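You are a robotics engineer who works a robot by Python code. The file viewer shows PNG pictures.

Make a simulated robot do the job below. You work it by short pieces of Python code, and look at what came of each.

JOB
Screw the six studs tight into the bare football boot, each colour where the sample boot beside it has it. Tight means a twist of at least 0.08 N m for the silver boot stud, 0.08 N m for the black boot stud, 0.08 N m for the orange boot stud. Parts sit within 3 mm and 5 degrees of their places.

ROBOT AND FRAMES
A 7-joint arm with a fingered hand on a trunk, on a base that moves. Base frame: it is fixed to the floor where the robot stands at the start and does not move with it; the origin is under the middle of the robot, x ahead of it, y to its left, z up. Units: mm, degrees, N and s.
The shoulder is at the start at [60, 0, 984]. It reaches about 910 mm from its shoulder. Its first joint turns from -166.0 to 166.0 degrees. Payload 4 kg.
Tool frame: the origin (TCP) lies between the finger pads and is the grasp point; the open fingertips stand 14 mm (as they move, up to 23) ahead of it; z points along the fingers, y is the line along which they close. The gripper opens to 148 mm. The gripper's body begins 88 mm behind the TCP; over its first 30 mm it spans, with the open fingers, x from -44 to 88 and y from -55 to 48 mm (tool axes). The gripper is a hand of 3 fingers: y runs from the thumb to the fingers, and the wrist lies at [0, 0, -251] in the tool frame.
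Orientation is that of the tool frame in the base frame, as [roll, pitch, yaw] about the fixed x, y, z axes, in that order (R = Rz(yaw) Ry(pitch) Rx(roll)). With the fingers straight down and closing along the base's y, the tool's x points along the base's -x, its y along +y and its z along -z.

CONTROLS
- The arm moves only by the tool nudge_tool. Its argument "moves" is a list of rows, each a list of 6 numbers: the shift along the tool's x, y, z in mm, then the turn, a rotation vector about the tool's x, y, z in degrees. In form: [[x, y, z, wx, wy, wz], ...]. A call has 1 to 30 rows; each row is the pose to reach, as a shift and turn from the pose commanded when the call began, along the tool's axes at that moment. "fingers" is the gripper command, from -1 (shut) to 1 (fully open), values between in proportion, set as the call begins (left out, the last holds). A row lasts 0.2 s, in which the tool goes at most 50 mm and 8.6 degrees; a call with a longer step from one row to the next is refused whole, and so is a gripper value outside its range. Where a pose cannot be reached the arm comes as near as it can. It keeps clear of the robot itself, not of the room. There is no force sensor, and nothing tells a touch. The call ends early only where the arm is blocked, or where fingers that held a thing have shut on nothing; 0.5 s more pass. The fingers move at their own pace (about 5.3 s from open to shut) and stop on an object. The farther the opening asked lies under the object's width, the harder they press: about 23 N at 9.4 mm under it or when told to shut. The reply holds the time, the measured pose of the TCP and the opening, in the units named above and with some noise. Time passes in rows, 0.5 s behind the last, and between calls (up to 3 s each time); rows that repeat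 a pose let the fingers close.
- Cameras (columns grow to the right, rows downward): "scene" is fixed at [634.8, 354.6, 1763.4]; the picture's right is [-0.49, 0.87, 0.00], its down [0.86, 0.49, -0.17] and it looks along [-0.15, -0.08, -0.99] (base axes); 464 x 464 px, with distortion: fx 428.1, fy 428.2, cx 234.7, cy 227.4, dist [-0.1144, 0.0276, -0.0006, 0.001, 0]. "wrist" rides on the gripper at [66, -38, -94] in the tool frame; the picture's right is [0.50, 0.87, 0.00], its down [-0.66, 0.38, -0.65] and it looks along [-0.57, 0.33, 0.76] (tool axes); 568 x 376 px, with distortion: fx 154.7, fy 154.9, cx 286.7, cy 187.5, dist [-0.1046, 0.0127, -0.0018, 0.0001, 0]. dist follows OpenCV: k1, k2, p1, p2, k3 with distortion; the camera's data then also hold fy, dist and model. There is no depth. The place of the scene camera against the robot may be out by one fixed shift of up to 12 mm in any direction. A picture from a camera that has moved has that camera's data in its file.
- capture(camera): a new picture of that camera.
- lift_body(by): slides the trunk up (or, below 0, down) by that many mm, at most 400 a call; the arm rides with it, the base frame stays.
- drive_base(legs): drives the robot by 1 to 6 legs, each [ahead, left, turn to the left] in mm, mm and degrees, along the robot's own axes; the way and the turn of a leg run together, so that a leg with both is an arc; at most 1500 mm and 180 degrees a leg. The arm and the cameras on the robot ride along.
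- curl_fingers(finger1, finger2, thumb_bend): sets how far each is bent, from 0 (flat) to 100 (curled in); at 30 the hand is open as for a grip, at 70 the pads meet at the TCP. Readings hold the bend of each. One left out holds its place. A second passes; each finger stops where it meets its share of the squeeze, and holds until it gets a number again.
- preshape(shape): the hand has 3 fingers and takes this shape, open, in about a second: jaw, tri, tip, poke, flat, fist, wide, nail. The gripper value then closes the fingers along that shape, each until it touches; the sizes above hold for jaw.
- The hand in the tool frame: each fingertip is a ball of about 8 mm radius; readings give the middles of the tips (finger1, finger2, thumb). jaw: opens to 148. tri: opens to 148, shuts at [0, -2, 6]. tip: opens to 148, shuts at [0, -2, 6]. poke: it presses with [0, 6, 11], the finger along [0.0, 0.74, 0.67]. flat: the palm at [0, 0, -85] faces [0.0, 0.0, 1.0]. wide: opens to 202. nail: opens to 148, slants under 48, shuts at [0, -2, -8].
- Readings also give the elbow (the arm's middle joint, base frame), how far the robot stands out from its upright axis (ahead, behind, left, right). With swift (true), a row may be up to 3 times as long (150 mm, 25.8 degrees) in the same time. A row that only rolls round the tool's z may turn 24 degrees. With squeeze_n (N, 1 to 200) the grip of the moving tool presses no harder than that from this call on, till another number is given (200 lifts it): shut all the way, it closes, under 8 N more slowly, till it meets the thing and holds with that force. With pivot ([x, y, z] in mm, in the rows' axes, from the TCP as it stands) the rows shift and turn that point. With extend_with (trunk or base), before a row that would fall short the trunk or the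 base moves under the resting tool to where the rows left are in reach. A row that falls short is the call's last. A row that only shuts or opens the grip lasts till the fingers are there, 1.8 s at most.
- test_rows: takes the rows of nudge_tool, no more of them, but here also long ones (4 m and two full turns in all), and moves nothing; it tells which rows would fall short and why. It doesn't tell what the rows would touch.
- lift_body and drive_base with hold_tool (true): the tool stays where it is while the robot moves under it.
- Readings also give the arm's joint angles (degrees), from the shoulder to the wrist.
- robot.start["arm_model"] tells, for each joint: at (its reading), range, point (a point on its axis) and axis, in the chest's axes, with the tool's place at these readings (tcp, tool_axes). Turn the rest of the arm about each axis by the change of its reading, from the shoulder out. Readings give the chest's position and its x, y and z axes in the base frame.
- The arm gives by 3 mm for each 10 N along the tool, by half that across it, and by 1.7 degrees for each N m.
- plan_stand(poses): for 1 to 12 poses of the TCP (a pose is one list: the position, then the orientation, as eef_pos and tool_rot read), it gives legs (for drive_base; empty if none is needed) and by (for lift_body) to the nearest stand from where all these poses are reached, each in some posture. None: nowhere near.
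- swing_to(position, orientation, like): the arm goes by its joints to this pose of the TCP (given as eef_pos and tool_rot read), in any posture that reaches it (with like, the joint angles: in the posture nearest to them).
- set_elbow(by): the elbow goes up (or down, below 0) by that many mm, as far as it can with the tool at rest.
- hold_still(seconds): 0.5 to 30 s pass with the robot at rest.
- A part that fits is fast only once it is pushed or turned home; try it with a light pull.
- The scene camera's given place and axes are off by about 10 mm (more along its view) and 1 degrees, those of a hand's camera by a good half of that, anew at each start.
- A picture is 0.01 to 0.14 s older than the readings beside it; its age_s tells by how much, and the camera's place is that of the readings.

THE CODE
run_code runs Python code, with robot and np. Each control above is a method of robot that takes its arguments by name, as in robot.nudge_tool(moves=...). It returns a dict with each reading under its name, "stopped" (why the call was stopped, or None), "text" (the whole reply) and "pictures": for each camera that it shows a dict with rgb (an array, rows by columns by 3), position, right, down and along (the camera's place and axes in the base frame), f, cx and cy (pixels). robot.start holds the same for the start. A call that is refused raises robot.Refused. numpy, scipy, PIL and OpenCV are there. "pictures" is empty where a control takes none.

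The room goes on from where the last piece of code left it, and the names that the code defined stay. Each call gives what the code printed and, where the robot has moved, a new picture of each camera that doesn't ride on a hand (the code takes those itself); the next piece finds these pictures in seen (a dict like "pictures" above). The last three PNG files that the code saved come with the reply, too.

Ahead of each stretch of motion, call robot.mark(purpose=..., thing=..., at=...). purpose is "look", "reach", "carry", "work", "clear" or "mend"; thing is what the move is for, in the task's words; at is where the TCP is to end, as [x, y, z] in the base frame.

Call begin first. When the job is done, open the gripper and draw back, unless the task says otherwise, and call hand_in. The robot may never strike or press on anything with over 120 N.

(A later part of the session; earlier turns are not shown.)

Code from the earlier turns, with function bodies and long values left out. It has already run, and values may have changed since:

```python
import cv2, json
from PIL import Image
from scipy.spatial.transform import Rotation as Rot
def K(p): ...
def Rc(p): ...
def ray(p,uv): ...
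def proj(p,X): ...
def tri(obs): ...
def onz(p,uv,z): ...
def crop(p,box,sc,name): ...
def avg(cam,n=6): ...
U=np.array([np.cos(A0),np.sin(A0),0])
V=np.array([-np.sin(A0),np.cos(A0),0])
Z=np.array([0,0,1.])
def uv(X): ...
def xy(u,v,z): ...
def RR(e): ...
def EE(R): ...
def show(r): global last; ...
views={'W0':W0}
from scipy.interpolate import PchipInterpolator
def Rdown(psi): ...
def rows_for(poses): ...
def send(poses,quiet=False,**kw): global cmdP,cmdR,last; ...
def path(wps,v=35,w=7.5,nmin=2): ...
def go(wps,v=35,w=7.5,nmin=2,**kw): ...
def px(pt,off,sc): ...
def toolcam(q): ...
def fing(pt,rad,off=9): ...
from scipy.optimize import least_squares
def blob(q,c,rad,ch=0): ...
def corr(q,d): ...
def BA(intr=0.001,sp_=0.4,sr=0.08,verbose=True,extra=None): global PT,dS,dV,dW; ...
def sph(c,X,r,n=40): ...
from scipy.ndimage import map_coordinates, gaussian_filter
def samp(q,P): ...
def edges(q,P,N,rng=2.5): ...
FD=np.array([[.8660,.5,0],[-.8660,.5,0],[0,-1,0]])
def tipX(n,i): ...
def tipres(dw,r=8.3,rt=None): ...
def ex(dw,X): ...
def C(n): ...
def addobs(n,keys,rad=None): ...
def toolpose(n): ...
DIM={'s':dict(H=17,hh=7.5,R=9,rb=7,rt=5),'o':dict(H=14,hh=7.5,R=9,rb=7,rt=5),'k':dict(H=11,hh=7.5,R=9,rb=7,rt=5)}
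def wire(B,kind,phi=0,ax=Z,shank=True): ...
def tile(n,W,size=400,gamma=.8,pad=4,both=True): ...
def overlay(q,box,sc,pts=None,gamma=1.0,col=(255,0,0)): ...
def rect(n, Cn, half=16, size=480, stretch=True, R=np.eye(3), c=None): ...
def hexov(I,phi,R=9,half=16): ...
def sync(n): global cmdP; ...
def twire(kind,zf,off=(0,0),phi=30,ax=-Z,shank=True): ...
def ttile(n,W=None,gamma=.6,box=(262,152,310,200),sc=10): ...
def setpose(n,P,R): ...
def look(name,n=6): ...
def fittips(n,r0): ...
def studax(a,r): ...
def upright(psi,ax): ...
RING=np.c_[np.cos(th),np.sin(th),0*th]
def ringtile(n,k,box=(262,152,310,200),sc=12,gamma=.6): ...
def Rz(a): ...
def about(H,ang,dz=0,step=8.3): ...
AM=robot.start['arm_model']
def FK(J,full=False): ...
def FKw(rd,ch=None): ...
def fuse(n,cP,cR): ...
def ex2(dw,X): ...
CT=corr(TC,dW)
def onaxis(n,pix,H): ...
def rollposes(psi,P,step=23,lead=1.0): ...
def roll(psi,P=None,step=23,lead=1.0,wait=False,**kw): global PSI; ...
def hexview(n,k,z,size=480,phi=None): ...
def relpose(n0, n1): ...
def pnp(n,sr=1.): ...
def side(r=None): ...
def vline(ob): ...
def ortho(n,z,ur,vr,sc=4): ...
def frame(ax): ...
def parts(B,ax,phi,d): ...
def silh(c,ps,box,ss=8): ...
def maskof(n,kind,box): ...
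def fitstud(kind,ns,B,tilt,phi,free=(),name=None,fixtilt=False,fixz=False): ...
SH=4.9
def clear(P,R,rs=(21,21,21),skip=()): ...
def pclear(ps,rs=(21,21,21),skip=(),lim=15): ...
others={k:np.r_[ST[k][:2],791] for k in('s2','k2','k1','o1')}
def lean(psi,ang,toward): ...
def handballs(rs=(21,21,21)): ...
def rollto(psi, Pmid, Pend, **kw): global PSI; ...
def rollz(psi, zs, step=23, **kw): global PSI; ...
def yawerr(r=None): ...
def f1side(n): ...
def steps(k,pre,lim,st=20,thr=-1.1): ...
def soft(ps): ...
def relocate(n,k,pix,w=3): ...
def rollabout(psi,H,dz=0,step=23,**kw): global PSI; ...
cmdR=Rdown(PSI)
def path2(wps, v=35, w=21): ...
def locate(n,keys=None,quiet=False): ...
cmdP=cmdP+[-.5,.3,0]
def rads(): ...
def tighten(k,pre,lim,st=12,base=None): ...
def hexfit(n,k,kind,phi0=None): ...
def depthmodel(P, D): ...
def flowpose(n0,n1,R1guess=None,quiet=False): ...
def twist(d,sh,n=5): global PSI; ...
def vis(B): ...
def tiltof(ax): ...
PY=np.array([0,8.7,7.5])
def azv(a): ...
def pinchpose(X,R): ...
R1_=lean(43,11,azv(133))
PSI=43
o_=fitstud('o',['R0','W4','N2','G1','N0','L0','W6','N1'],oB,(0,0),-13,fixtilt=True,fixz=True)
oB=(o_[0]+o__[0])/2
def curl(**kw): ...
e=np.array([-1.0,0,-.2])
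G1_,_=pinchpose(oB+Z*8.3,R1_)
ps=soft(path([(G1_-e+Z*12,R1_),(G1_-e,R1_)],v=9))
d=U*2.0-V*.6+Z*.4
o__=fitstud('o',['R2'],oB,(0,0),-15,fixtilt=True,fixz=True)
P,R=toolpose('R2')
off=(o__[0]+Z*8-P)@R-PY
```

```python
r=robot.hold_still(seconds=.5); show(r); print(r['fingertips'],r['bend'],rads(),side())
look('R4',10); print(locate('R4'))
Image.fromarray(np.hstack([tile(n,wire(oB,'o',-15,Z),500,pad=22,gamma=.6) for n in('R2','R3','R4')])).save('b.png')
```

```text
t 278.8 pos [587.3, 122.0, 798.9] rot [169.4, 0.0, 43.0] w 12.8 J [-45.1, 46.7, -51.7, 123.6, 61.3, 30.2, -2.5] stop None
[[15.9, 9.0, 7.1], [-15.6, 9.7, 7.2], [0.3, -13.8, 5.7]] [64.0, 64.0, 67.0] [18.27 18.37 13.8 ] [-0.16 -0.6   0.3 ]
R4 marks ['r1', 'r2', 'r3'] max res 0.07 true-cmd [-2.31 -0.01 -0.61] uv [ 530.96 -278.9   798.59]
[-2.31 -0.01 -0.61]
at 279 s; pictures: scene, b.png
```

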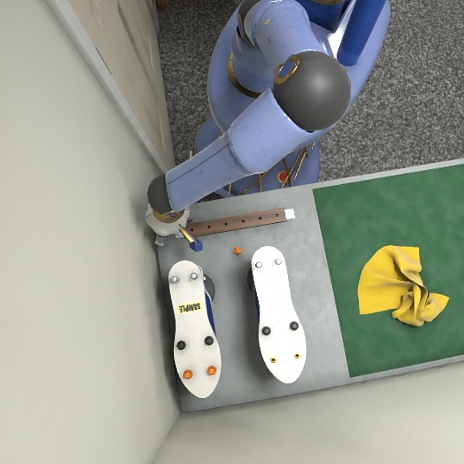

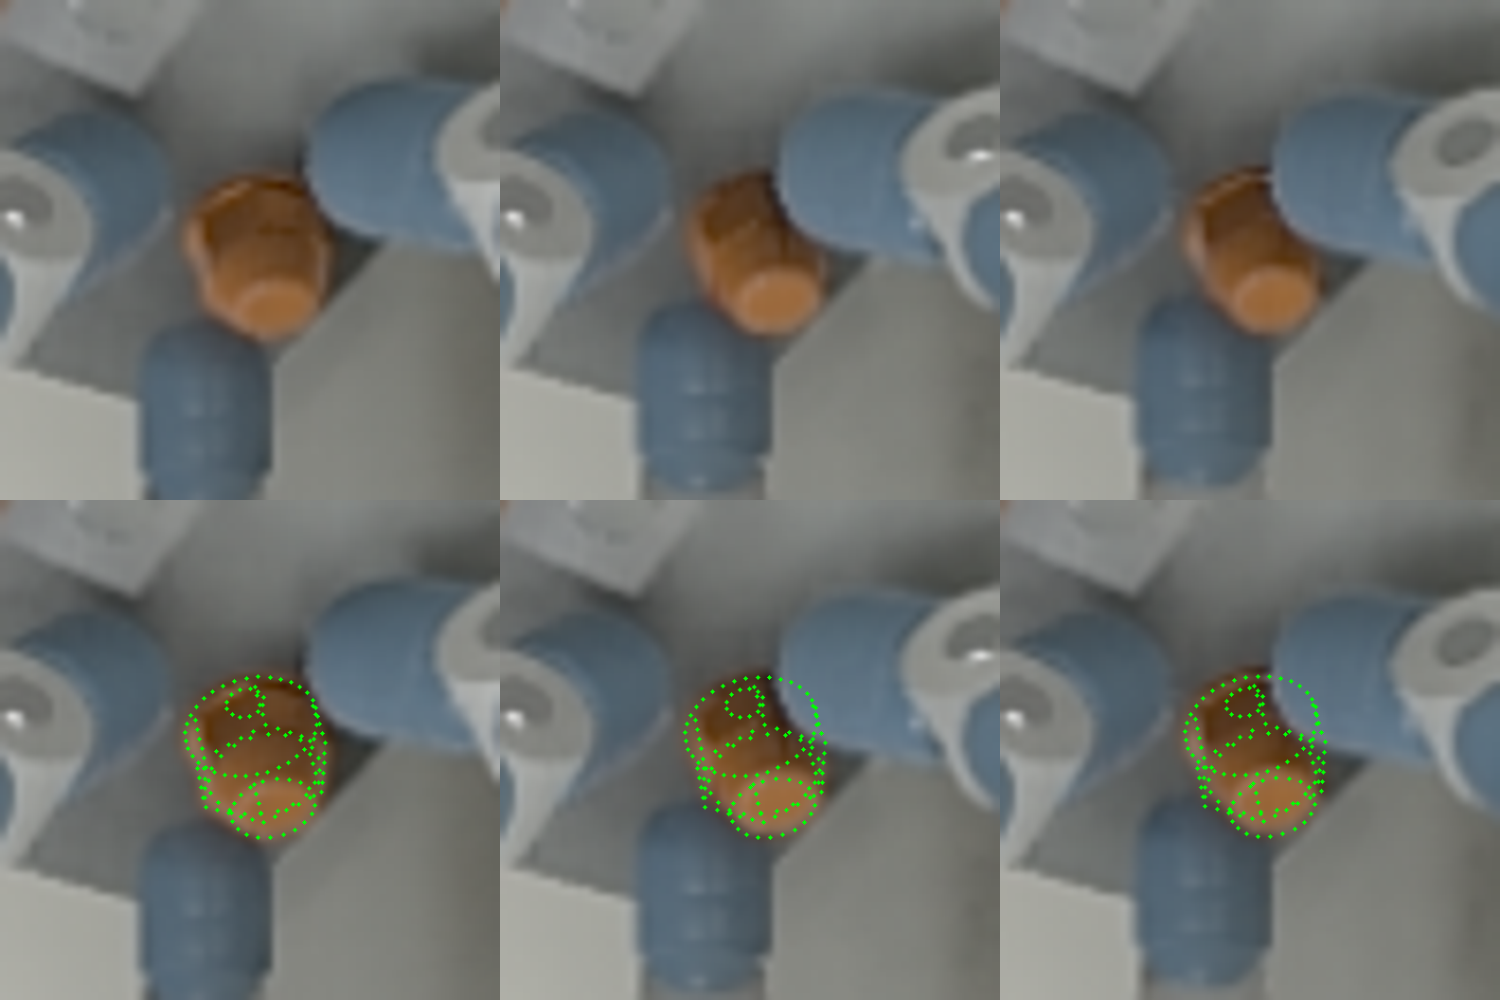

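```python
from scipy.ndimage import binary_dilation
def fitheld(n,B0,ax0,phi0,a=8,sp=(.5,.8,.8),sa=6,name=None,quiet=False):
    # pose of the pinched orange stud in the tool frame; finger1 hides a part of it
    d=DIM['o']; P=proj(CT,np.vstack(parts(B0,ax0,phi0,d))); box=np.r_[P.min(0)-5,P.max(0)+7].astype(int)
    I=views[n]['flt'][box[1]:box[3],box[0]:box[2]]; c=I[...,0]-I[...,2]; ch=c/(I[...,0]+I[...,2]+8)
    core=cv2.erode((ch>.6*np.percentile(ch,95)).astype(np.uint8),np.ones((3,3)))>0; out=~binary_dilation(ch>.15*np.percentile(ch,95),iterations=1)
    loc=lambda m:gaussian_filter(c*m,1.2)/(gaussian_filter(m*1.,1.2)+1e-9)
    fg,bg=loc(core),loc(out); m=np.where(core,1,np.where(out,0,np.clip((c-bg)/np.maximum(fg-bg,10),0,1)))
    f1=np.array(views[n]['read']['fingertips'][0]); f1[2]=6.3
    occ=silh(CT,[np.vstack([sph(CT,f1,9.2,36),sph(CT,f1+FD[0]*14-Z*12,9.5,36)])],box); wt=1-np.clip(occ*3,0,1)
    X0=B0+ax0*a; e1,e2,_=frame(ax0)
    def un(x): ax=ax0+np.radians(x[3])*e1+np.radians(x[4])*e2; ax/=np.linalg.norm(ax); return X0+x[:3]-ax*a,ax,phi0+x[5],d
    def f(x): return np.r_[((silh(CT,parts(*un(x)),box)-m)*wt).ravel()/.2,x[:3]/np.array(sp),x[3:5]/sa,x[5]/8]
    st=np.r_[.3,.3,.3,2,2,5]; jac=lambda x:np.array([(f(x+e)-f(x-e))/(2*h) for e,h in zip(np.diag(st),st)]).T
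    s=least_squares(f,np.zeros(6),jac,x_scale=st,max_nfev=30); o=un(s.x); sd=np.sqrt(np.diag(np.linalg.inv(s.jac.T@s.jac)))
    if not quiet: print(n,'cost %.1f'%s.cost,'dx',s.x,'sd',sd,'tip',o[0]-o[1]*SH,'ax',o[1])
    return o
def htile(n,o,size=480,gamma=.6,pad=10):
    Pp=proj(CT,wire(o[0],'o',o[2],o[1])); box=(274,157,314,197)
    return np.vstack([overlay(views[n],box,size//40,pp,gamma,(0,255,0)) for pp in (None,Pp)])
P,R=toolpose('R2'); hB=(o__[0]-P)@R; hax=Z@R; e1,e2,_=frame(hax); nn=azv(-17)@R; hphi=np.degrees(np.arctan2(nn@e2,nn@e1)); print(hB,hax,hphi)
robot.mark(purpose='carry',thing='orange boot stud',at=list(PT['t1']+Z*18))
r=send([(cmdP+Z*3,cmdR),(cmdP+Z*10+V*1.5,cmdR),(cmdP+Z*20+V*4,cmdR),(cmdP+Z*30+V*7,cmdR)])
look('R5',10)
os_=[fitheld(n,hB,hax,hphi) for n in('R2','R4','R5')]
Image.fromarray(np.hstack([htile(n,o) for n,o in zip(('R2','R4','R5'),os_)])).save('b.png')
```

```text
[-0.69  7.5  15.52] [-0.    0.18 -0.98] -60.07703878698956
t 280.1 pos [582.8, 125.1, 828.1] rot [169.4, 0.0, 43.0] w 12.8 J [-50.0, 43.5, -57.1, 124.7, 55.9, 33.2, 2.1] stop None
   err [-2.61 -0.8  -1.1 ] [ 0.29  0.27 -0.  ] tips [[16.1, 8.9, 6.6], [-15.6, 9.7, 7.2], [0.3, -13.8, 5.7]] bend [64.0, 64.0, 67.0]
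R2 cost 55.9 dx [ 1.11 -0.73 -1.8   0.57 -5.29 -4.06] sd [0.22 0.16 0.32 2.03 2.14 2.46] tip [ 0.3   4.71 18.26] ax [ 0.01  0.27 -0.96]
R4 cost 34.1 dx [ 0.65 -0.92 -0.19 -1.84 -7.66 11.52] sd [0.25 0.16 0.34 1.79 1.97 3.03] tip [ 0.38  4.02 19.71] ax [-0.03  0.31 -0.95]
R5 cost 27.2 dx [ 0.74 -0.54  0.77 -1.16 -0.96  2.58] sd [0.27 0.19 0.37 1.95 2.06 2.39] tip [ 0.31  5.85 21.06] ax [-0.02  0.2  -0.98]
at 280 s; pictures: scene, b.png
```

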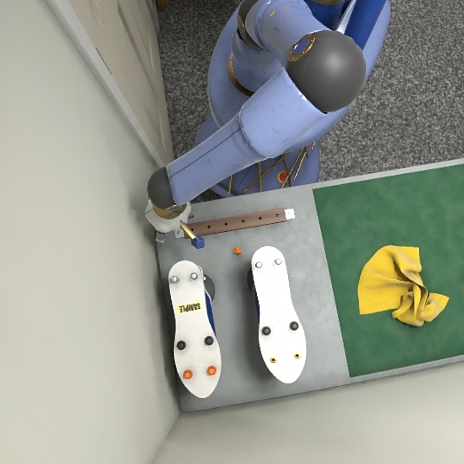

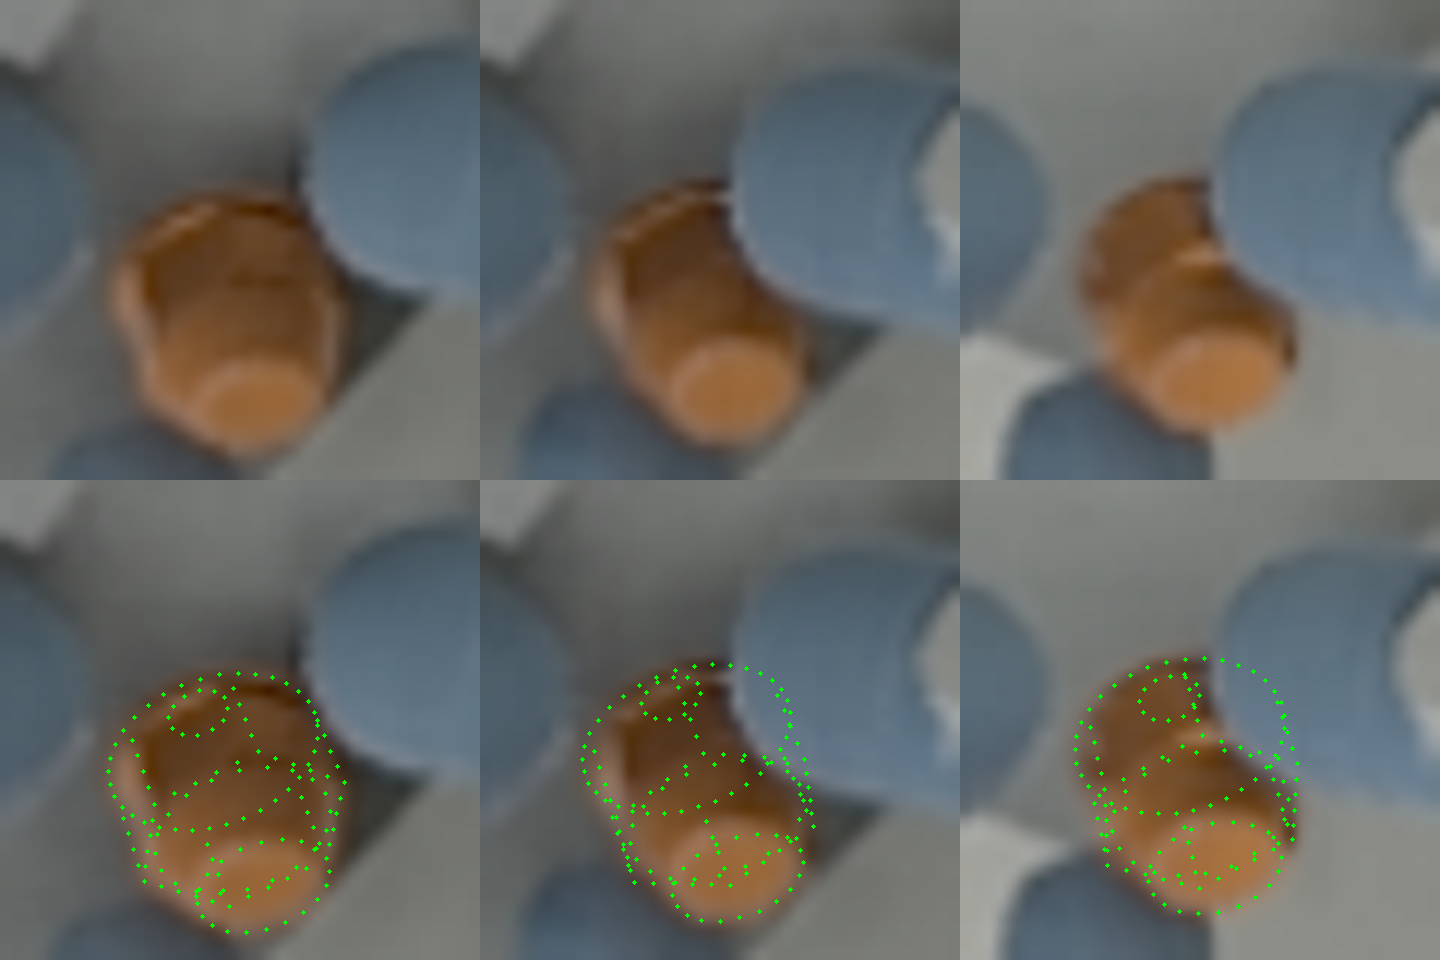

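```python
look('R6',16)
o6=fitheld('R6',hB,hax,hphi)
def topc(n,box=(274,157,314,197)):
    I=views[n]['flt'][box[1]:box[3],box[0]:box[2]]; return I
Image.fromarray(np.hstack([htile(n,o) for n,o in zip(('R4','R5','R6'),os_[1:]+[o6])])).save('b.png')
# carry plan
def insertpose(Hs,psi,tip,ax,dz):
    R=upright(psi,ax); return Hs+Z*dz-R@tip,R
tip=np.array([0,6.0,21.]); axh=np.array([0,.18,-.984])
for psi in (225,240,255,270):
    P,R=insertpose(PT['t1'],psi,tip,axh,-1.6); print(psi,uv(P),{k:v for k,v in clear(P,R,(18,18,14),('o1',)).items() if v<40})
```

```text
R6 cost 27.7 dx [ 0.67 -0.51  0.79 -1.12 -0.74  2.67] sd [0.27 0.19 0.38 1.89 1.94 2.32] tip [ 0.24  5.93 21.09] ax [-0.02  0.2  -0.98]
225 [ 848.38 -102.01  947.19] {'boot': 0.0, 'm1': 15.6, 'm2': 38.0}
240 [ 850.84 -101.44  947.19] {'boot': -0.1, 'm1': 14.9}
255 [ 853.07 -100.24  947.19] {'back': 31.4, 'boot': -0.1, 'm1': 17.4}
270 [854.91 -98.51 947.19] {'back': 20.8, 'boot': -0.1, 'm1': 22.5}
at 280 s; pictures: b.png
```

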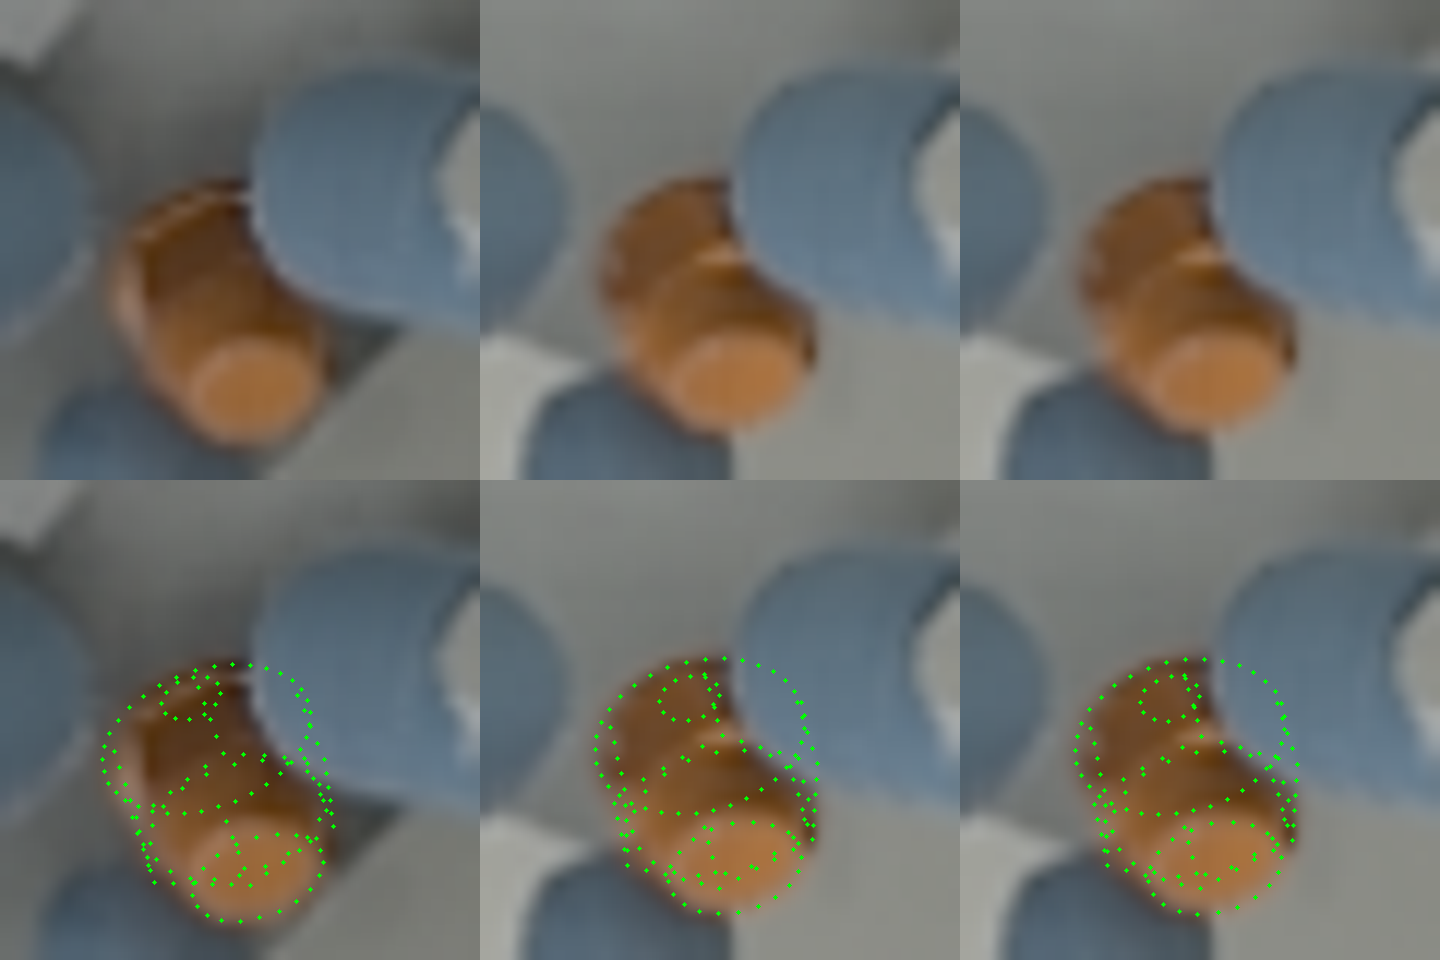

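```python
def path3(wps,Rf,v=35,w=15):
    Ps=[cmdP]+[np.array(p,float) for p,_ in wps]; A=[PSI]+[a for _,a in wps]
    d=[max(np.linalg.norm(Ps[i+1]-Ps[i])/v,abs(A[i+1]-A[i])/w,1e-3) for i in range(len(wps))]; T=np.r_[0,np.cumsum(d)]
    f=PchipInterpolator(T,np.array([np.r_[uv(p),a] for p,a in zip(Ps,A)])); n=int(np.ceil(T[-1]*1.15))
    while True:
        s=np.arange(n+1)/n; Y=f(T[-1]*(0.35*s+0.65*(3*s**2-2*s**3))); D=np.diff(Y,axis=0)
        if np.linalg.norm(D[:,:3],axis=1).max()<48 and abs(D[:,3]).max()<23: return [(xy(*y[:3]),Rf(y[3])) for y in Y[1:]]
        n+=1
others.pop('o1',None)
tip=np.array([.1,6.0,20.9]); axh=np.array([0,.18,-.984]); axh/=np.linalg.norm(axh)
Ph,Rh_=insertpose(PT['t1'],250,tip,axh,15)
ps=soft(path3([(xy(535,-245,915),55),(xy(575,-185,992),105),(xy(760,-115,992),215),(Ph,250)],lambda a:upright(a,axh),v=38,w=15))
print(len(ps),pclear(ps,(18,18,14),lim=30)); t_=robot.test_rows(moves=rows_for(ps))['text']; print(t_)
if t_.startswith('every row') and min(pclear(ps,(18,18,14),lim=99).values())>8:
    r=send(ps,swift=True); PSI=250
    look('R7',12); print(locate('R7')); o7=fitheld('R7',hB,hax,hphi)
    Image.fromarray(overlay(views['R7'],(0,0,568,376),2,None,.8)).save('a.png')
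    Image.fromarray(np.hstack([htile('R6',o6),htile('R7',o7),ringtile('R7','t1',(270,140,310,180))])).save('b.png')
```

```text
20 {'side': 14.2, 'rack': 28.6, 'sample': 23.1, 'boot': 16.4, 'm1': 18.3}
would fall short: row 15, 16, 17, 18, 19, 20 (row 15: joint 6, 7 at its end (1 is at the shoulder); short by 5.0 mm and 51.0 degrees; no clear posture reaches the last pose from here; it does with the base 100.0 mm ahead and 0.0 to the left; it does with the tool turned by [6.0, -14.0, -2.0] degrees about the base axes; with extend_with the robot looks for a place from which the rows are in reach)
fingertips at the last pose, as now bent (base frame): [[707.0, 450.0, 958.0], [718.0, 480.0, 958.0], [734.0, 457.0, 955.0]]
at 280 s; pictures: scene
```

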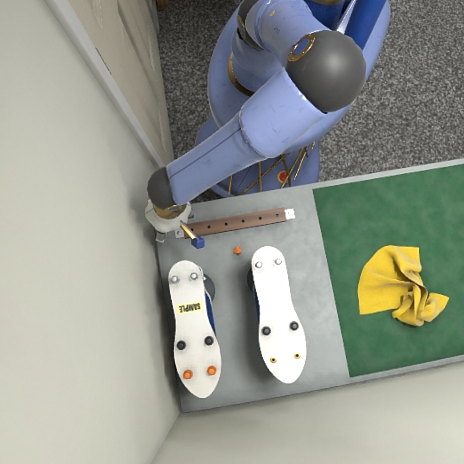

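```python
print(AM['range'],AM['point'],AM['axis'],AM['at'])
from scipy.optimize import minimize
RNG=np.array(AM['range'],float)
def IK(P,R,J0,ch=None,reg=.002,Jr=None):
    A=np.array(last['chest axes']).T; ch=np.array(last['chest position']) if ch is None else ch; Pc=A.T@(P-ch); Rc_=A.T@R; J0=np.clip(np.array(J0,float),RNG[:,0]+.1,RNG[:,1]-.1); Jr=J0 if Jr is None else Jr
    def f(J): p,r_=FK(J); return np.r_[p-Pc,5*Rot.from_matrix(r_@Rc_.T).as_rotvec(degrees=True),reg*(J-Jr)]
    s=least_squares(f,J0,bounds=(RNG[:,0],RNG[:,1])); return s.x,np.linalg.norm(s.fun[:6])
ch0=np.array(last['chest position']); print(uv(ch0),last['trunk travel left (down, up)'])
for du,dz in((0,0),(0,85),(30,0),(30,85)):
    for k in('t1','t2'):
        J,e=IK(PT[k]+Z*17,Rdown(180),[-30,45,0,70,0,70,-100],ch0+U*du+Z*dz); print(du,dz,k,'upright',J.round(0),round(e,2))
    for psi in (130,180,220,250):
        J,e=IK(*insertpose(PT['t1'],psi,tip,axh,15),[-30,45,0,70,0,70,-100],ch0+U*du+Z*dz); print('    lean',psi,J.round(0),round(e,2))
```

```text
[[-164.0, 164.0], [-84.0, 118.0], [-147.0, 147.0], [2.0, 147.0], [-164.0, 164.0], [-115.0, 115.0], [-172.0, 172.0]] [[60.0, -0.1, -161.7], [60.0, -0.1, 0.2], [63.8, 3.8, 101.0], [94.9, 41.7, 334.4], [150.1, 112.4, 397.5], [280.1, 279.5, 457.1], [280.1, 279.5, 387.1]] [[0.0, 0.0001, -1.0], [-0.7192, 0.6948, 0.0001], [0.0373, 0.0385, 0.9986], [-0.7905, 0.6124, 0.0059], [0.5908, 0.7601, 0.2707], [-0.7896, 0.6137, 0.0001], [0.0, 0.0002, -1.0]] [-45.99, 3.08, 6.26, 71.24, -0.35, 105.7, -37.85]
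[ 180.23   31.85 1063.3 ] [-499.0, 91.0]
0 0 t1 upright [-33.  57.  -6.  43.   5.  80. -61.] 0.0
0 0 t2 upright [-38.  55.  -7.  46.   5.  79. -57.] 0.0
    lean 130 [-40.  44. -18.  67.  17.  61. -19.] 0.0
    lean 180 [-28.  49.  -3.  56.  12.  71. -67.] 0.0
    lean 220 [ -25.   61.    5.   33.    6.   89. -103.] 0.0
    lean 250 [ -24.   72.   36.   13.  -26.  102. -127.] 11.06
0 85 t1 upright [-34.  61.  -7.  50.   7.  69. -61.] 0.0
0 85 t2 upright [-39.  60.  -7.  53.   7.  68. -58.] 0.0
    lean 130 [-41.  50. -19.  72.  21.  51. -22.] 0.0
    lean 180 [-28.  54.  -3.  62.  14.  60. -70.] 0.0
    lean 220 [ -24.   63.    5.   43.    6.   76. -105.] 0.0
    lean 250 [ -25.   79.   19.   13.  -10.   96. -130.] 0.89
30 0 t1 upright [-35.  49.  -8.  58.   6.  73. -62.] 0.0
30 0 t2 upright [-39.  48.  -8.  61.   6.  72. -58.] 0.0
    lean 130 [-42.  39. -20.  77.  17.  57. -20.] 0.0
    lean 180 [-28.  43.  -4.  68.  13.  66. -69.] 0.0
    lean 220 [ -24.   51.    4.   52.    7.   80. -105.] 0.0
    lean 250 [ -24.   59.    8.   36.    1.   91. -131.] 0.0
30 85 t1 upright [-35.  54.  -8.  64.   8.  62. -63.] 0.0
30 85 t2 upright [-40.  53.  -9.  66.   8.  61. -59.] 0.0
    lean 130 [-43.  45. -21.  82.  23.  47. -25.] 0.0
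    lean 180 [-28.  48.  -4.  73.  15.  55. -72.] 0.0
    lean 220 [ -23.   56.    5.   59.    7.   68. -106.] 0.0
    lean 250 [ -24.   62.    8.   46.    0.   79. -132.] 0.0
at 280 s; pictures: none, as the robot has not moved
```

```python
for psi in (190,170,150):
    P,R=insertpose(PT['t1'],psi,tip,axh,-1.6); print(psi,uv(P),{k:v for k,v in clear(P,R,(18,18,14)).items() if v<30})
Ph,Rh_=insertpose(PT['t1'],190,tip,axh,15)
ps=soft(path3([(xy(535,-245,915),55),(xy(575,-185,992),90),(xy(760,-115,992),168),(Ph,190)],lambda a:upright(a,axh),v=38,w=15))
print(len(ps),pclear(ps,(18,18,14),lim=30)); t_=robot.test_rows(moves=rows_for(ps+[(PT['t1']+Z*18,Rdown(200)),(PT['t1']+Z*18,Rdown(283))]))['text']; print(t_)
if t_.startswith('every row') and min(pclear(ps,(18,18,14),lim=99).values())>8:
    r=send(ps,swift=True); PSI=190
    look('R7',12); print(locate('R7')); o7=fitheld('R7',hB,hax,hphi)
    Image.fromarray(overlay(views['R7'],(0,0,568,376),2,None,.8)).save('a.png')
    Image.fromarray(np.hstack([htile('R6',o6),htile('R7',o7),ringtile('R7','t1',(270,140,310,180))])).save('b.png')
```

```text
190 [ 842.78 -100.86  947.09] {'boot': -0.2, 'm1': 25.2}
170 [840.16 -98.76 947.09] {'boot': -0.2, 'm1': 18.6}
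150 [838.41 -95.89 947.09] {'boot': -0.2, 'm1': 10.4}
17 {'side': 14.0, 'rack': 28.6, 'sample': 23.1, 'boot': 16.4, 'm1': 20.9}
would fall short: row 19 (row 19: joint 7 at its end (1 is at the shoulder); short by 1.0 mm and 3.0 degrees; another posture of the arm reaches the last pose; with extend_with the robot looks for a place from which the rows are in reach)
fingertips at the last pose, as now bent (base frame): [[708.0, 447.0, 940.0], [701.0, 478.0, 940.0], [727.0, 468.0, 941.0]]
at 280 s; pictures: scene
```

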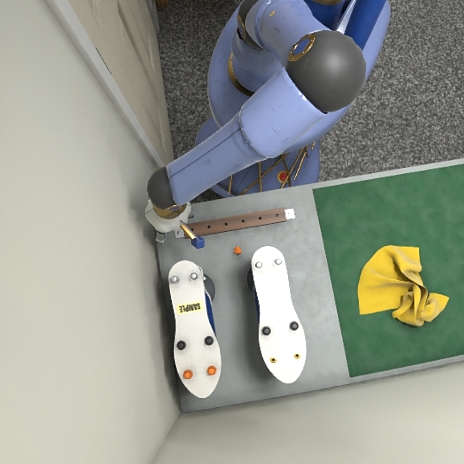

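```python
r=send(ps,swift=True); PSI=190
look('R7',12); print(locate('R7')); o7=fitheld('R7',hB,hax,hphi)
Image.fromarray(overlay(views['R7'],(0,0,568,376),2,None,.8)).save('a.png')
Image.fromarray(np.hstack([htile('R6',o6),htile('R7',o7),ringtile('R7','t1',(270,140,310,180))])).save('b.png')
```

```text
t 283.9 pos [714.4, 455.2, 965.3] rot [169.8, 0.0, -170.4] w 12.8 J [-39.9, 53.7, -31.5, 52.4, 35.9, 78.7, -86.4] stop None
   err [-1.65 -0.55  1.61] [-0.16 -0.03 -0.4 ] tips [[14.6, 9.2, 7.3], [-15.6, 9.7, 7.2], [0.3, -13.8, 5.7]] bend [64.0, 64.0, 67.0]
R7 marks ['t2'] max res 0.02 true-cmd [-1.25 -0.87  0.36] uv [ 841.26 -100.73  964.04]
[-1.25 -0.87  0.36]
R7 cost 655.0 dx [ 1.97 -1.2  -0.3  -5.22  3.34  1.93] sd [0.29 0.2  0.4  1.79 1.73 2.93] tip [ 2.45  6.15 20.1 ] ax [-0.09  0.13 -0.99]
at 284 s; pictures: scene, a.png, b.png
```

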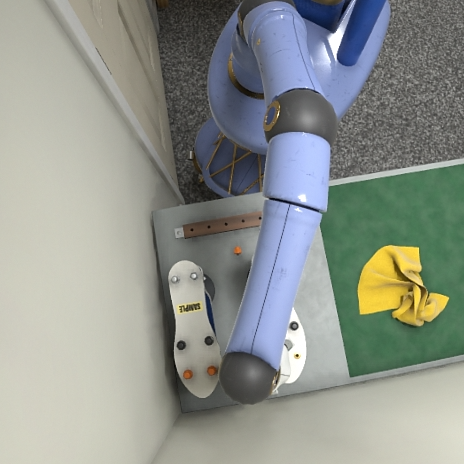

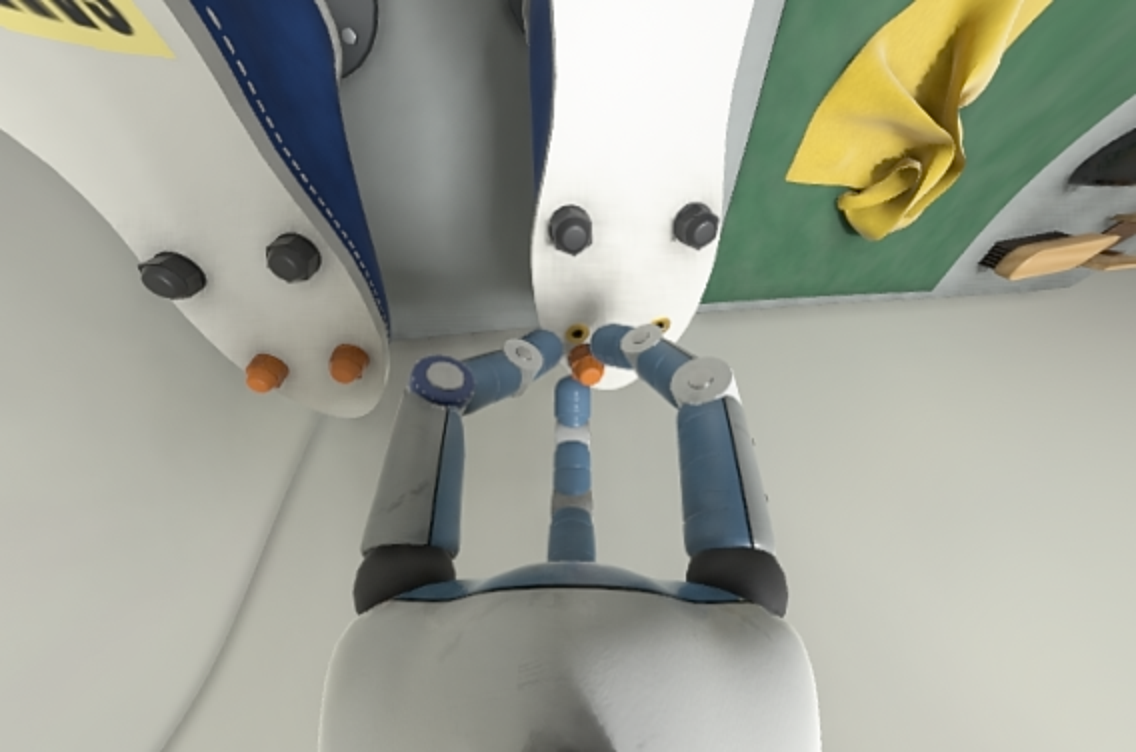

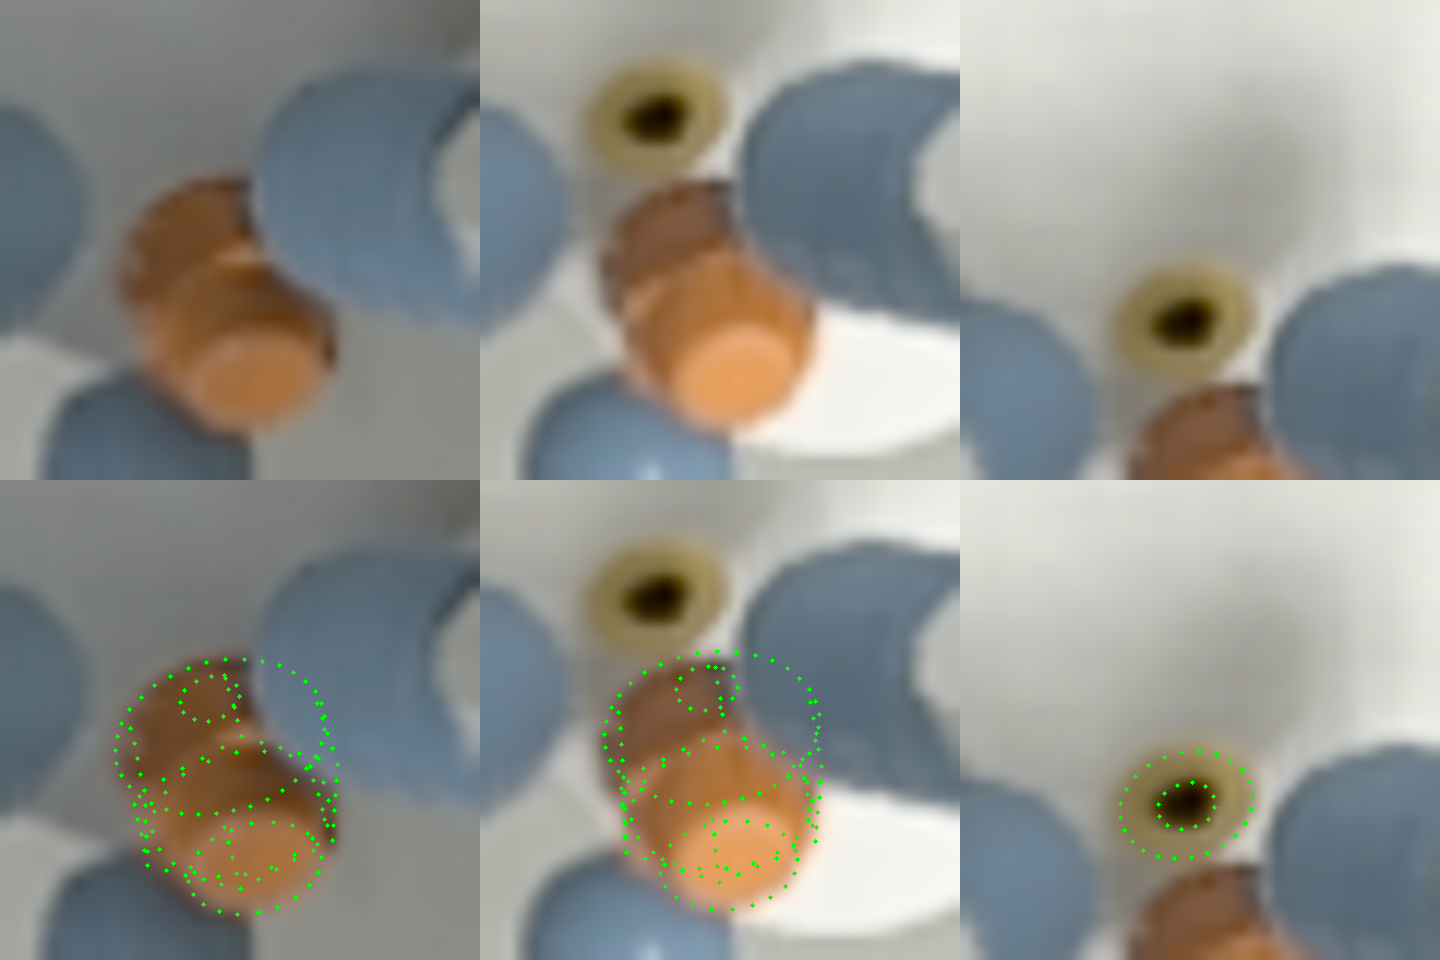

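```python
def loc2(n,extra):
    # as locate, with sockets found by their dark hole
    locate(n,quiet=True); q=views[n]; ob={k:v for k,v in q['ob'].items() if k[0]=='r'}
    for k in extra: ob[k]=blob(q,proj(C(n),PT[k])[0],3.8,0)
    q['ob']=ob; ks=list(ob)
    def f(d): return np.r_[(proj(corr(corr(q,d),dW),np.array([PT[k] for k in ks]))-np.array([ob[k] for k in ks])).ravel()/.15,d[:3]/np.array([1.2,1.2,.6]),d[3:]/.08]
    dV[n]=least_squares(f,np.zeros(6),loss='soft_l1',f_scale=2).x
    P,R=toolpose(n); e=P-q['cmd'][0]; print(n,ks,'true-cmd',e); return e
e=loc2('R7',['t1']); P,R=toolpose('R7'); print('tip rel socket',P+R@tip-PT['t1'])
ax_=np.array([0,.155,-.988]); ax_/=np.linalg.norm(ax_)
Pi,Ri=insertpose(PT['t1'],190,tip,ax_,3)
ps=soft(path([(Pi-e+Z*5,Ri),(Pi-e,Ri)],v=5)); r=send(ps)
look('R8',12); print(locate('R8',keys=['r1','r2','r3','r4','r5','r6']))
d=flowpose('R7','R8')
Image.fromarray(np.hstack([htile('R7',o6),htile('R8',o6),ringtile('R8','t1',(274,157,314,197)),ringtile('R8','t2',(315,150,355,190))])).save('b.png')
```

```text
R7 ['t1'] true-cmd [-1.38 -0.58  0.8 ]
tip rel socket [-1.32 -0.6  15.79]
t 284.9 pos [717.5, 457.3, 950.6] rot [171.0, -0.2, -170.3] w 12.8 J [-40.1, 55.4, -31.6, 51.2, 35.2, 78.3, -85.7] stop None
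   err [ 0.15  0.48 -0.52] [ 0.05  0.21 -0.3 ] tips [[14.6, 9.2, 7.3], [-15.6, 9.7, 7.2], [0.3, -13.8, 5.7]] bend [64.0, 64.0, 67.0]
R8 no marks
[-0.06  0.53  0.66]
R7 -> R8 207 pts shift [  4.88   1.58 -16.79] rot [-1.36  0.34  0.02] sd yaw 0.005 med res 0.59
at 285 s; pictures: scene, b.png
```

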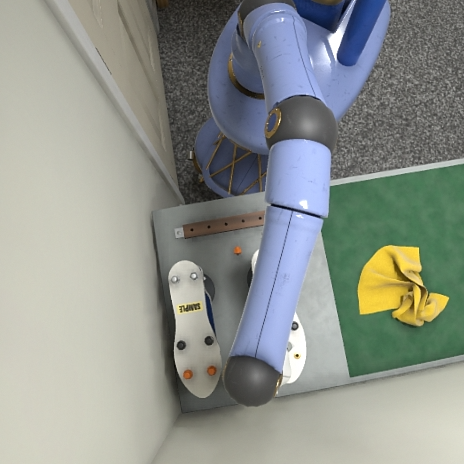

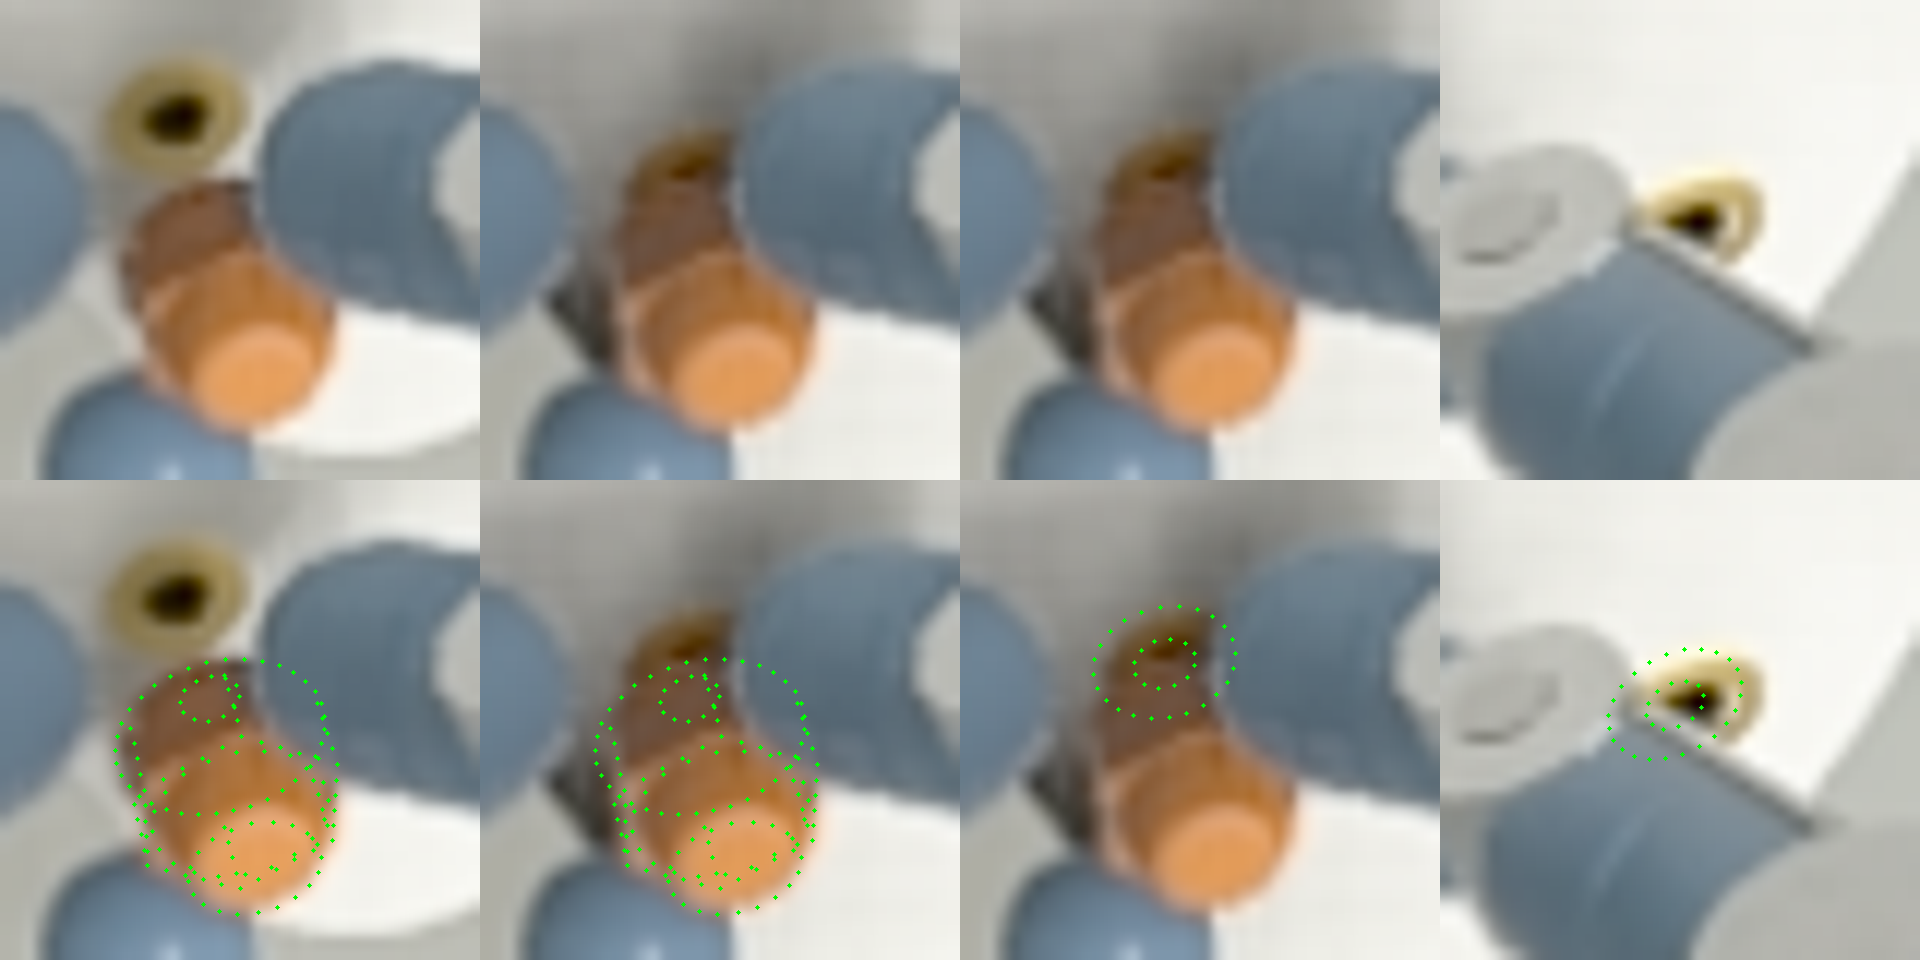

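```python
def dark(n,p,rad):
    I=views[n]['flt'][...,2]; yy,xx=np.mgrid[:376,:568]; c=np.array(p,float)
    for _ in range(4):
        d=np.hypot(xx-c[0],yy-c[1]); bg=np.median(I[(d>rad-1)&(d<rad+1)]); w=np.clip((bg*.85-I)/(bg*.25),0,1)*(d<=rad)
        from scipy.ndimage import label, binary_fill_holes
        L,_n=label(w>.5); l=np.argmax(np.bincount(L[L>0])); m=binary_fill_holes(L==l); w=np.where(cv2.erode(m.astype(np.uint8),np.ones((3,3)))>0,1,w*binary_dilation(m))
        c=np.array([(w*xx).sum(),(w*yy).sum()])/w.sum()
    return c
MK={}
for k,p,rad in(('m1',(285,114),16),('m2',(348,112),14),('sb1',(146,128),17),('sb0',(86,137),19),('so1',(174,181),13),('so0',(133,186),14)):
    b=dark('R7',p,rad); o,dd=ray(C('R7'),b); MK[k]=o+dd*(934-o[2])/dd[2]; print(k,b,uv(MK[k]))
def loc3(n,extra={},keys=None):
    dV.pop(n,None); q=views[n]; X=[];ob=[];ks=[];W=[]
    for k in keys or MK:
        c=C(n); cc=(MK[k]-c['position'])@Rc(c)
        if cc[2]<20 or np.hypot(cc[0],cc[1])/cc[2]>2.2: continue
        p=proj(c,MK[k])[0]; rad=np.linalg.norm(proj(c,MK[k]+10.5*RING)-p,axis=1).max()+2
        if 15<p[0]<553 and 15<p[1]<360:
            b=dark(n,p,rad)
            if np.linalg.norm(b-p)<6: X.append(MK[k]); ob.append(b); ks.append(k); W.append(.3)
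    for k,p in extra.items(): X.append(PT[k]); ob.append(np.array(p)); ks.append(k); W.append(.25)
    X=np.array(X); ob=np.array(ob); W=np.array(W)[:,None]
    def f(d): return np.r_[((proj(corr(corr(q,d),dW),X)-ob)/W).ravel(),d[:3]/1.5,d[3:]/.1]
    s=least_squares(f,np.zeros(6),loss='soft_l1',f_scale=1); dV[n]=s.x
    P,R=toolpose(n); e=P-q['cmd'][0]; print(n,ks,'res',(s.fun[:-6].reshape(-1,2)*W).round(2).tolist(),'true-cmd',e); return e
e=loc3('R8'); P,R=toolpose('R8'); print('tip rel socket',P+R@tip-PT['t1'])
e=loc3('R8',{'t1':(274+(1169-960)/12-.5,157+188/12-.5),'t2':(315+253/12-.5,150+222/12-.5)}); P,R=toolpose('R8'); print('tip rel socket',P+R@tip-PT['t1'])
Image.fromarray(np.hstack([ringtile('R8','t1',(274,157,314,197)),ringtile('R8','t2',(315,150,355,190)),ringtile('R7','t2',(310,145,350,185))])).save('b.png')
```

```text
m1 [284.24 114.56] [790.68 -97.77 934.  ]
m2 [346.98 112.41] [789.82 -43.57 934.  ]
sb1 [146.54 128.28] [ 792.54 -207.67  934.  ]
sb0 [ 85.96 137.58] [ 793.6  -262.72  934.  ]
so1 [174.59 180.92] [ 849.2  -210.72  934.  ]
so0 [132.84 185.99] [ 850.33 -257.96  934.  ]
R8 ['m1', 'm2', 'sb1', 'sb0', 'so1', 'so0'] res [[1.06, 0.06], [-2.09, -0.21], [0.0, -0.1], [0.03, 0.0], [-0.07, 0.12], [-0.06, 0.13]] true-cmd [ 0.49 -0.91 -0.32]
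tip rel socket [ 1.88 -0.32  1.88]
R8 ['m1', 'm2', 'sb1', 'sb0', 'so1', 'so0', 't1', 't2'] res [[0.57, -0.15], [-2.72, -0.51], [-0.07, -0.14], [0.11, 0.05], [-0.13, -0.04], [-0.05, 0.03], [0.93, 0.27], [-0.31, 0.87]] true-cmd [ 0.33 -0.74  0.15]
tip rel socket [ 1.72 -0.12  2.37]
at 285 s; pictures: b.png
```

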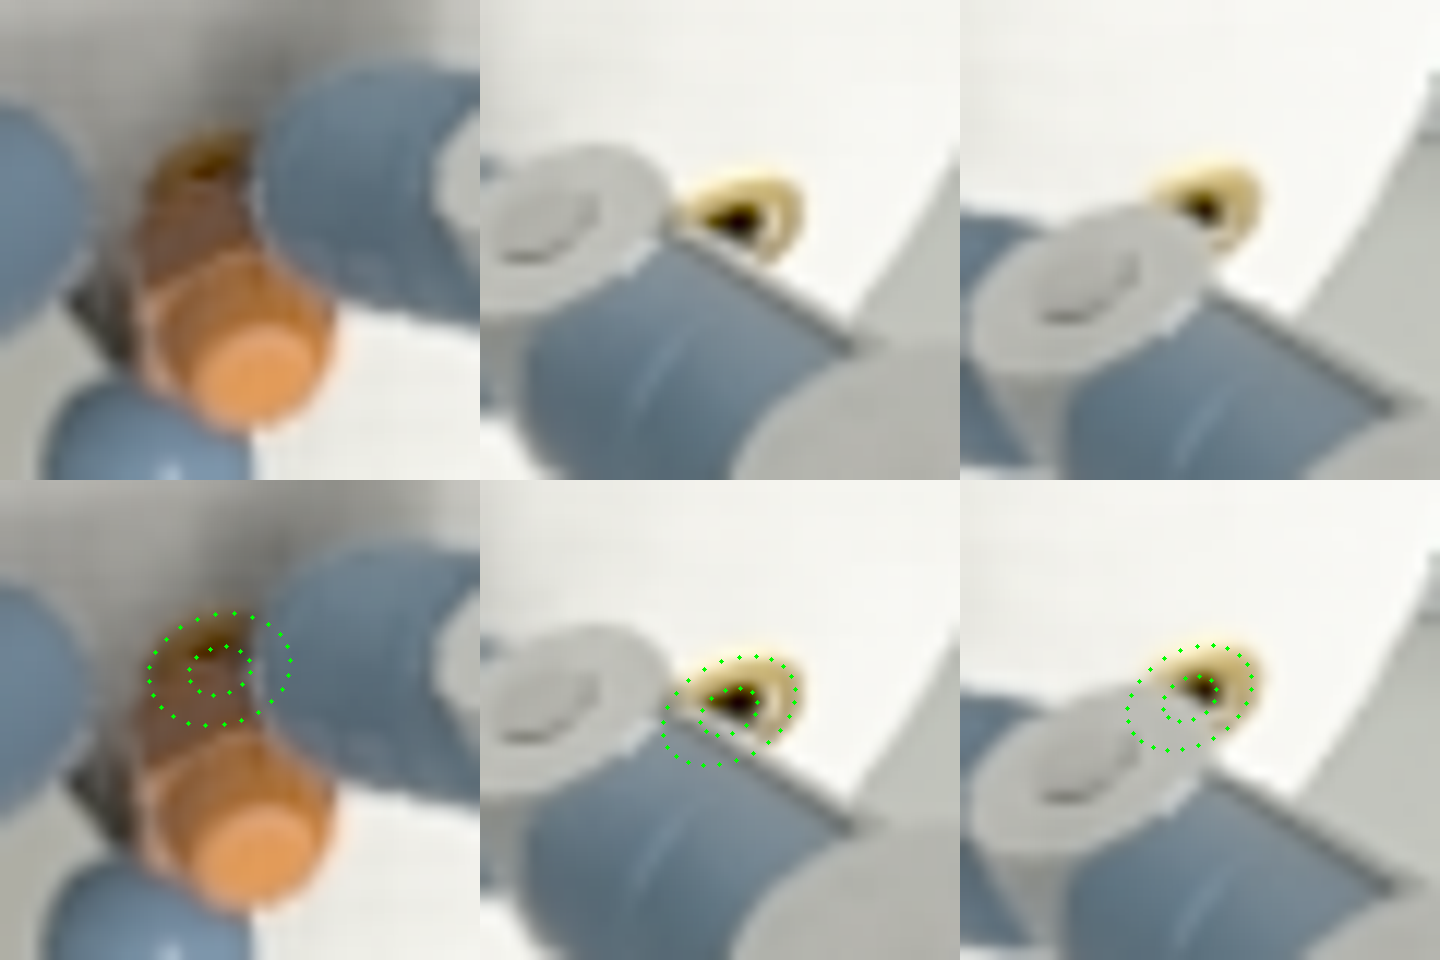

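```python
SK=['sb1','sb0','so1','so0']
d=np.array([-1.45,-.1,-1.3])
r=send([(cmdP+d*.7,cmdR),(cmdP+d,cmdR)])
look('R9',12); e=loc3('R9',keys=SK); P,R=toolpose('R9'); print('tip rel socket',P+R@tip-PT['t1'])
Image.fromarray(np.hstack([htile('R9',o6),ringtile('R9','t1',(274,157,314,197)),ringtile('R9','t2',(315,150,355,190))])).save('b.png')
```

```text
t 285.6 pos [714.3, 456.5, 948.4] rot [171.0, -0.1, -170.3] w 12.2 J [-40.6, 54.6, -31.6, 53.1, 35.1, 77.2, -86.0] stop None
   err [-1.6  -0.22 -1.42] [ 0.07  0.11 -0.3 ] tips [[14.6, 9.2, 7.3], [-16.1, 8.5, 8.0], [0.3, -13.8, 5.7]] bend [64.0, 64.0, 67.0]
R9 ['sb1', 'sb0', 'so1', 'so0'] res [[-0.22, -0.12], [0.1, 0.04], [0.07, 0.02], [0.0, 0.07]] true-cmd [-1.4  -1.25  0.32]
tip rel socket [-1.42 -0.72  1.24]
at 286 s; pictures: scene, b.png
```

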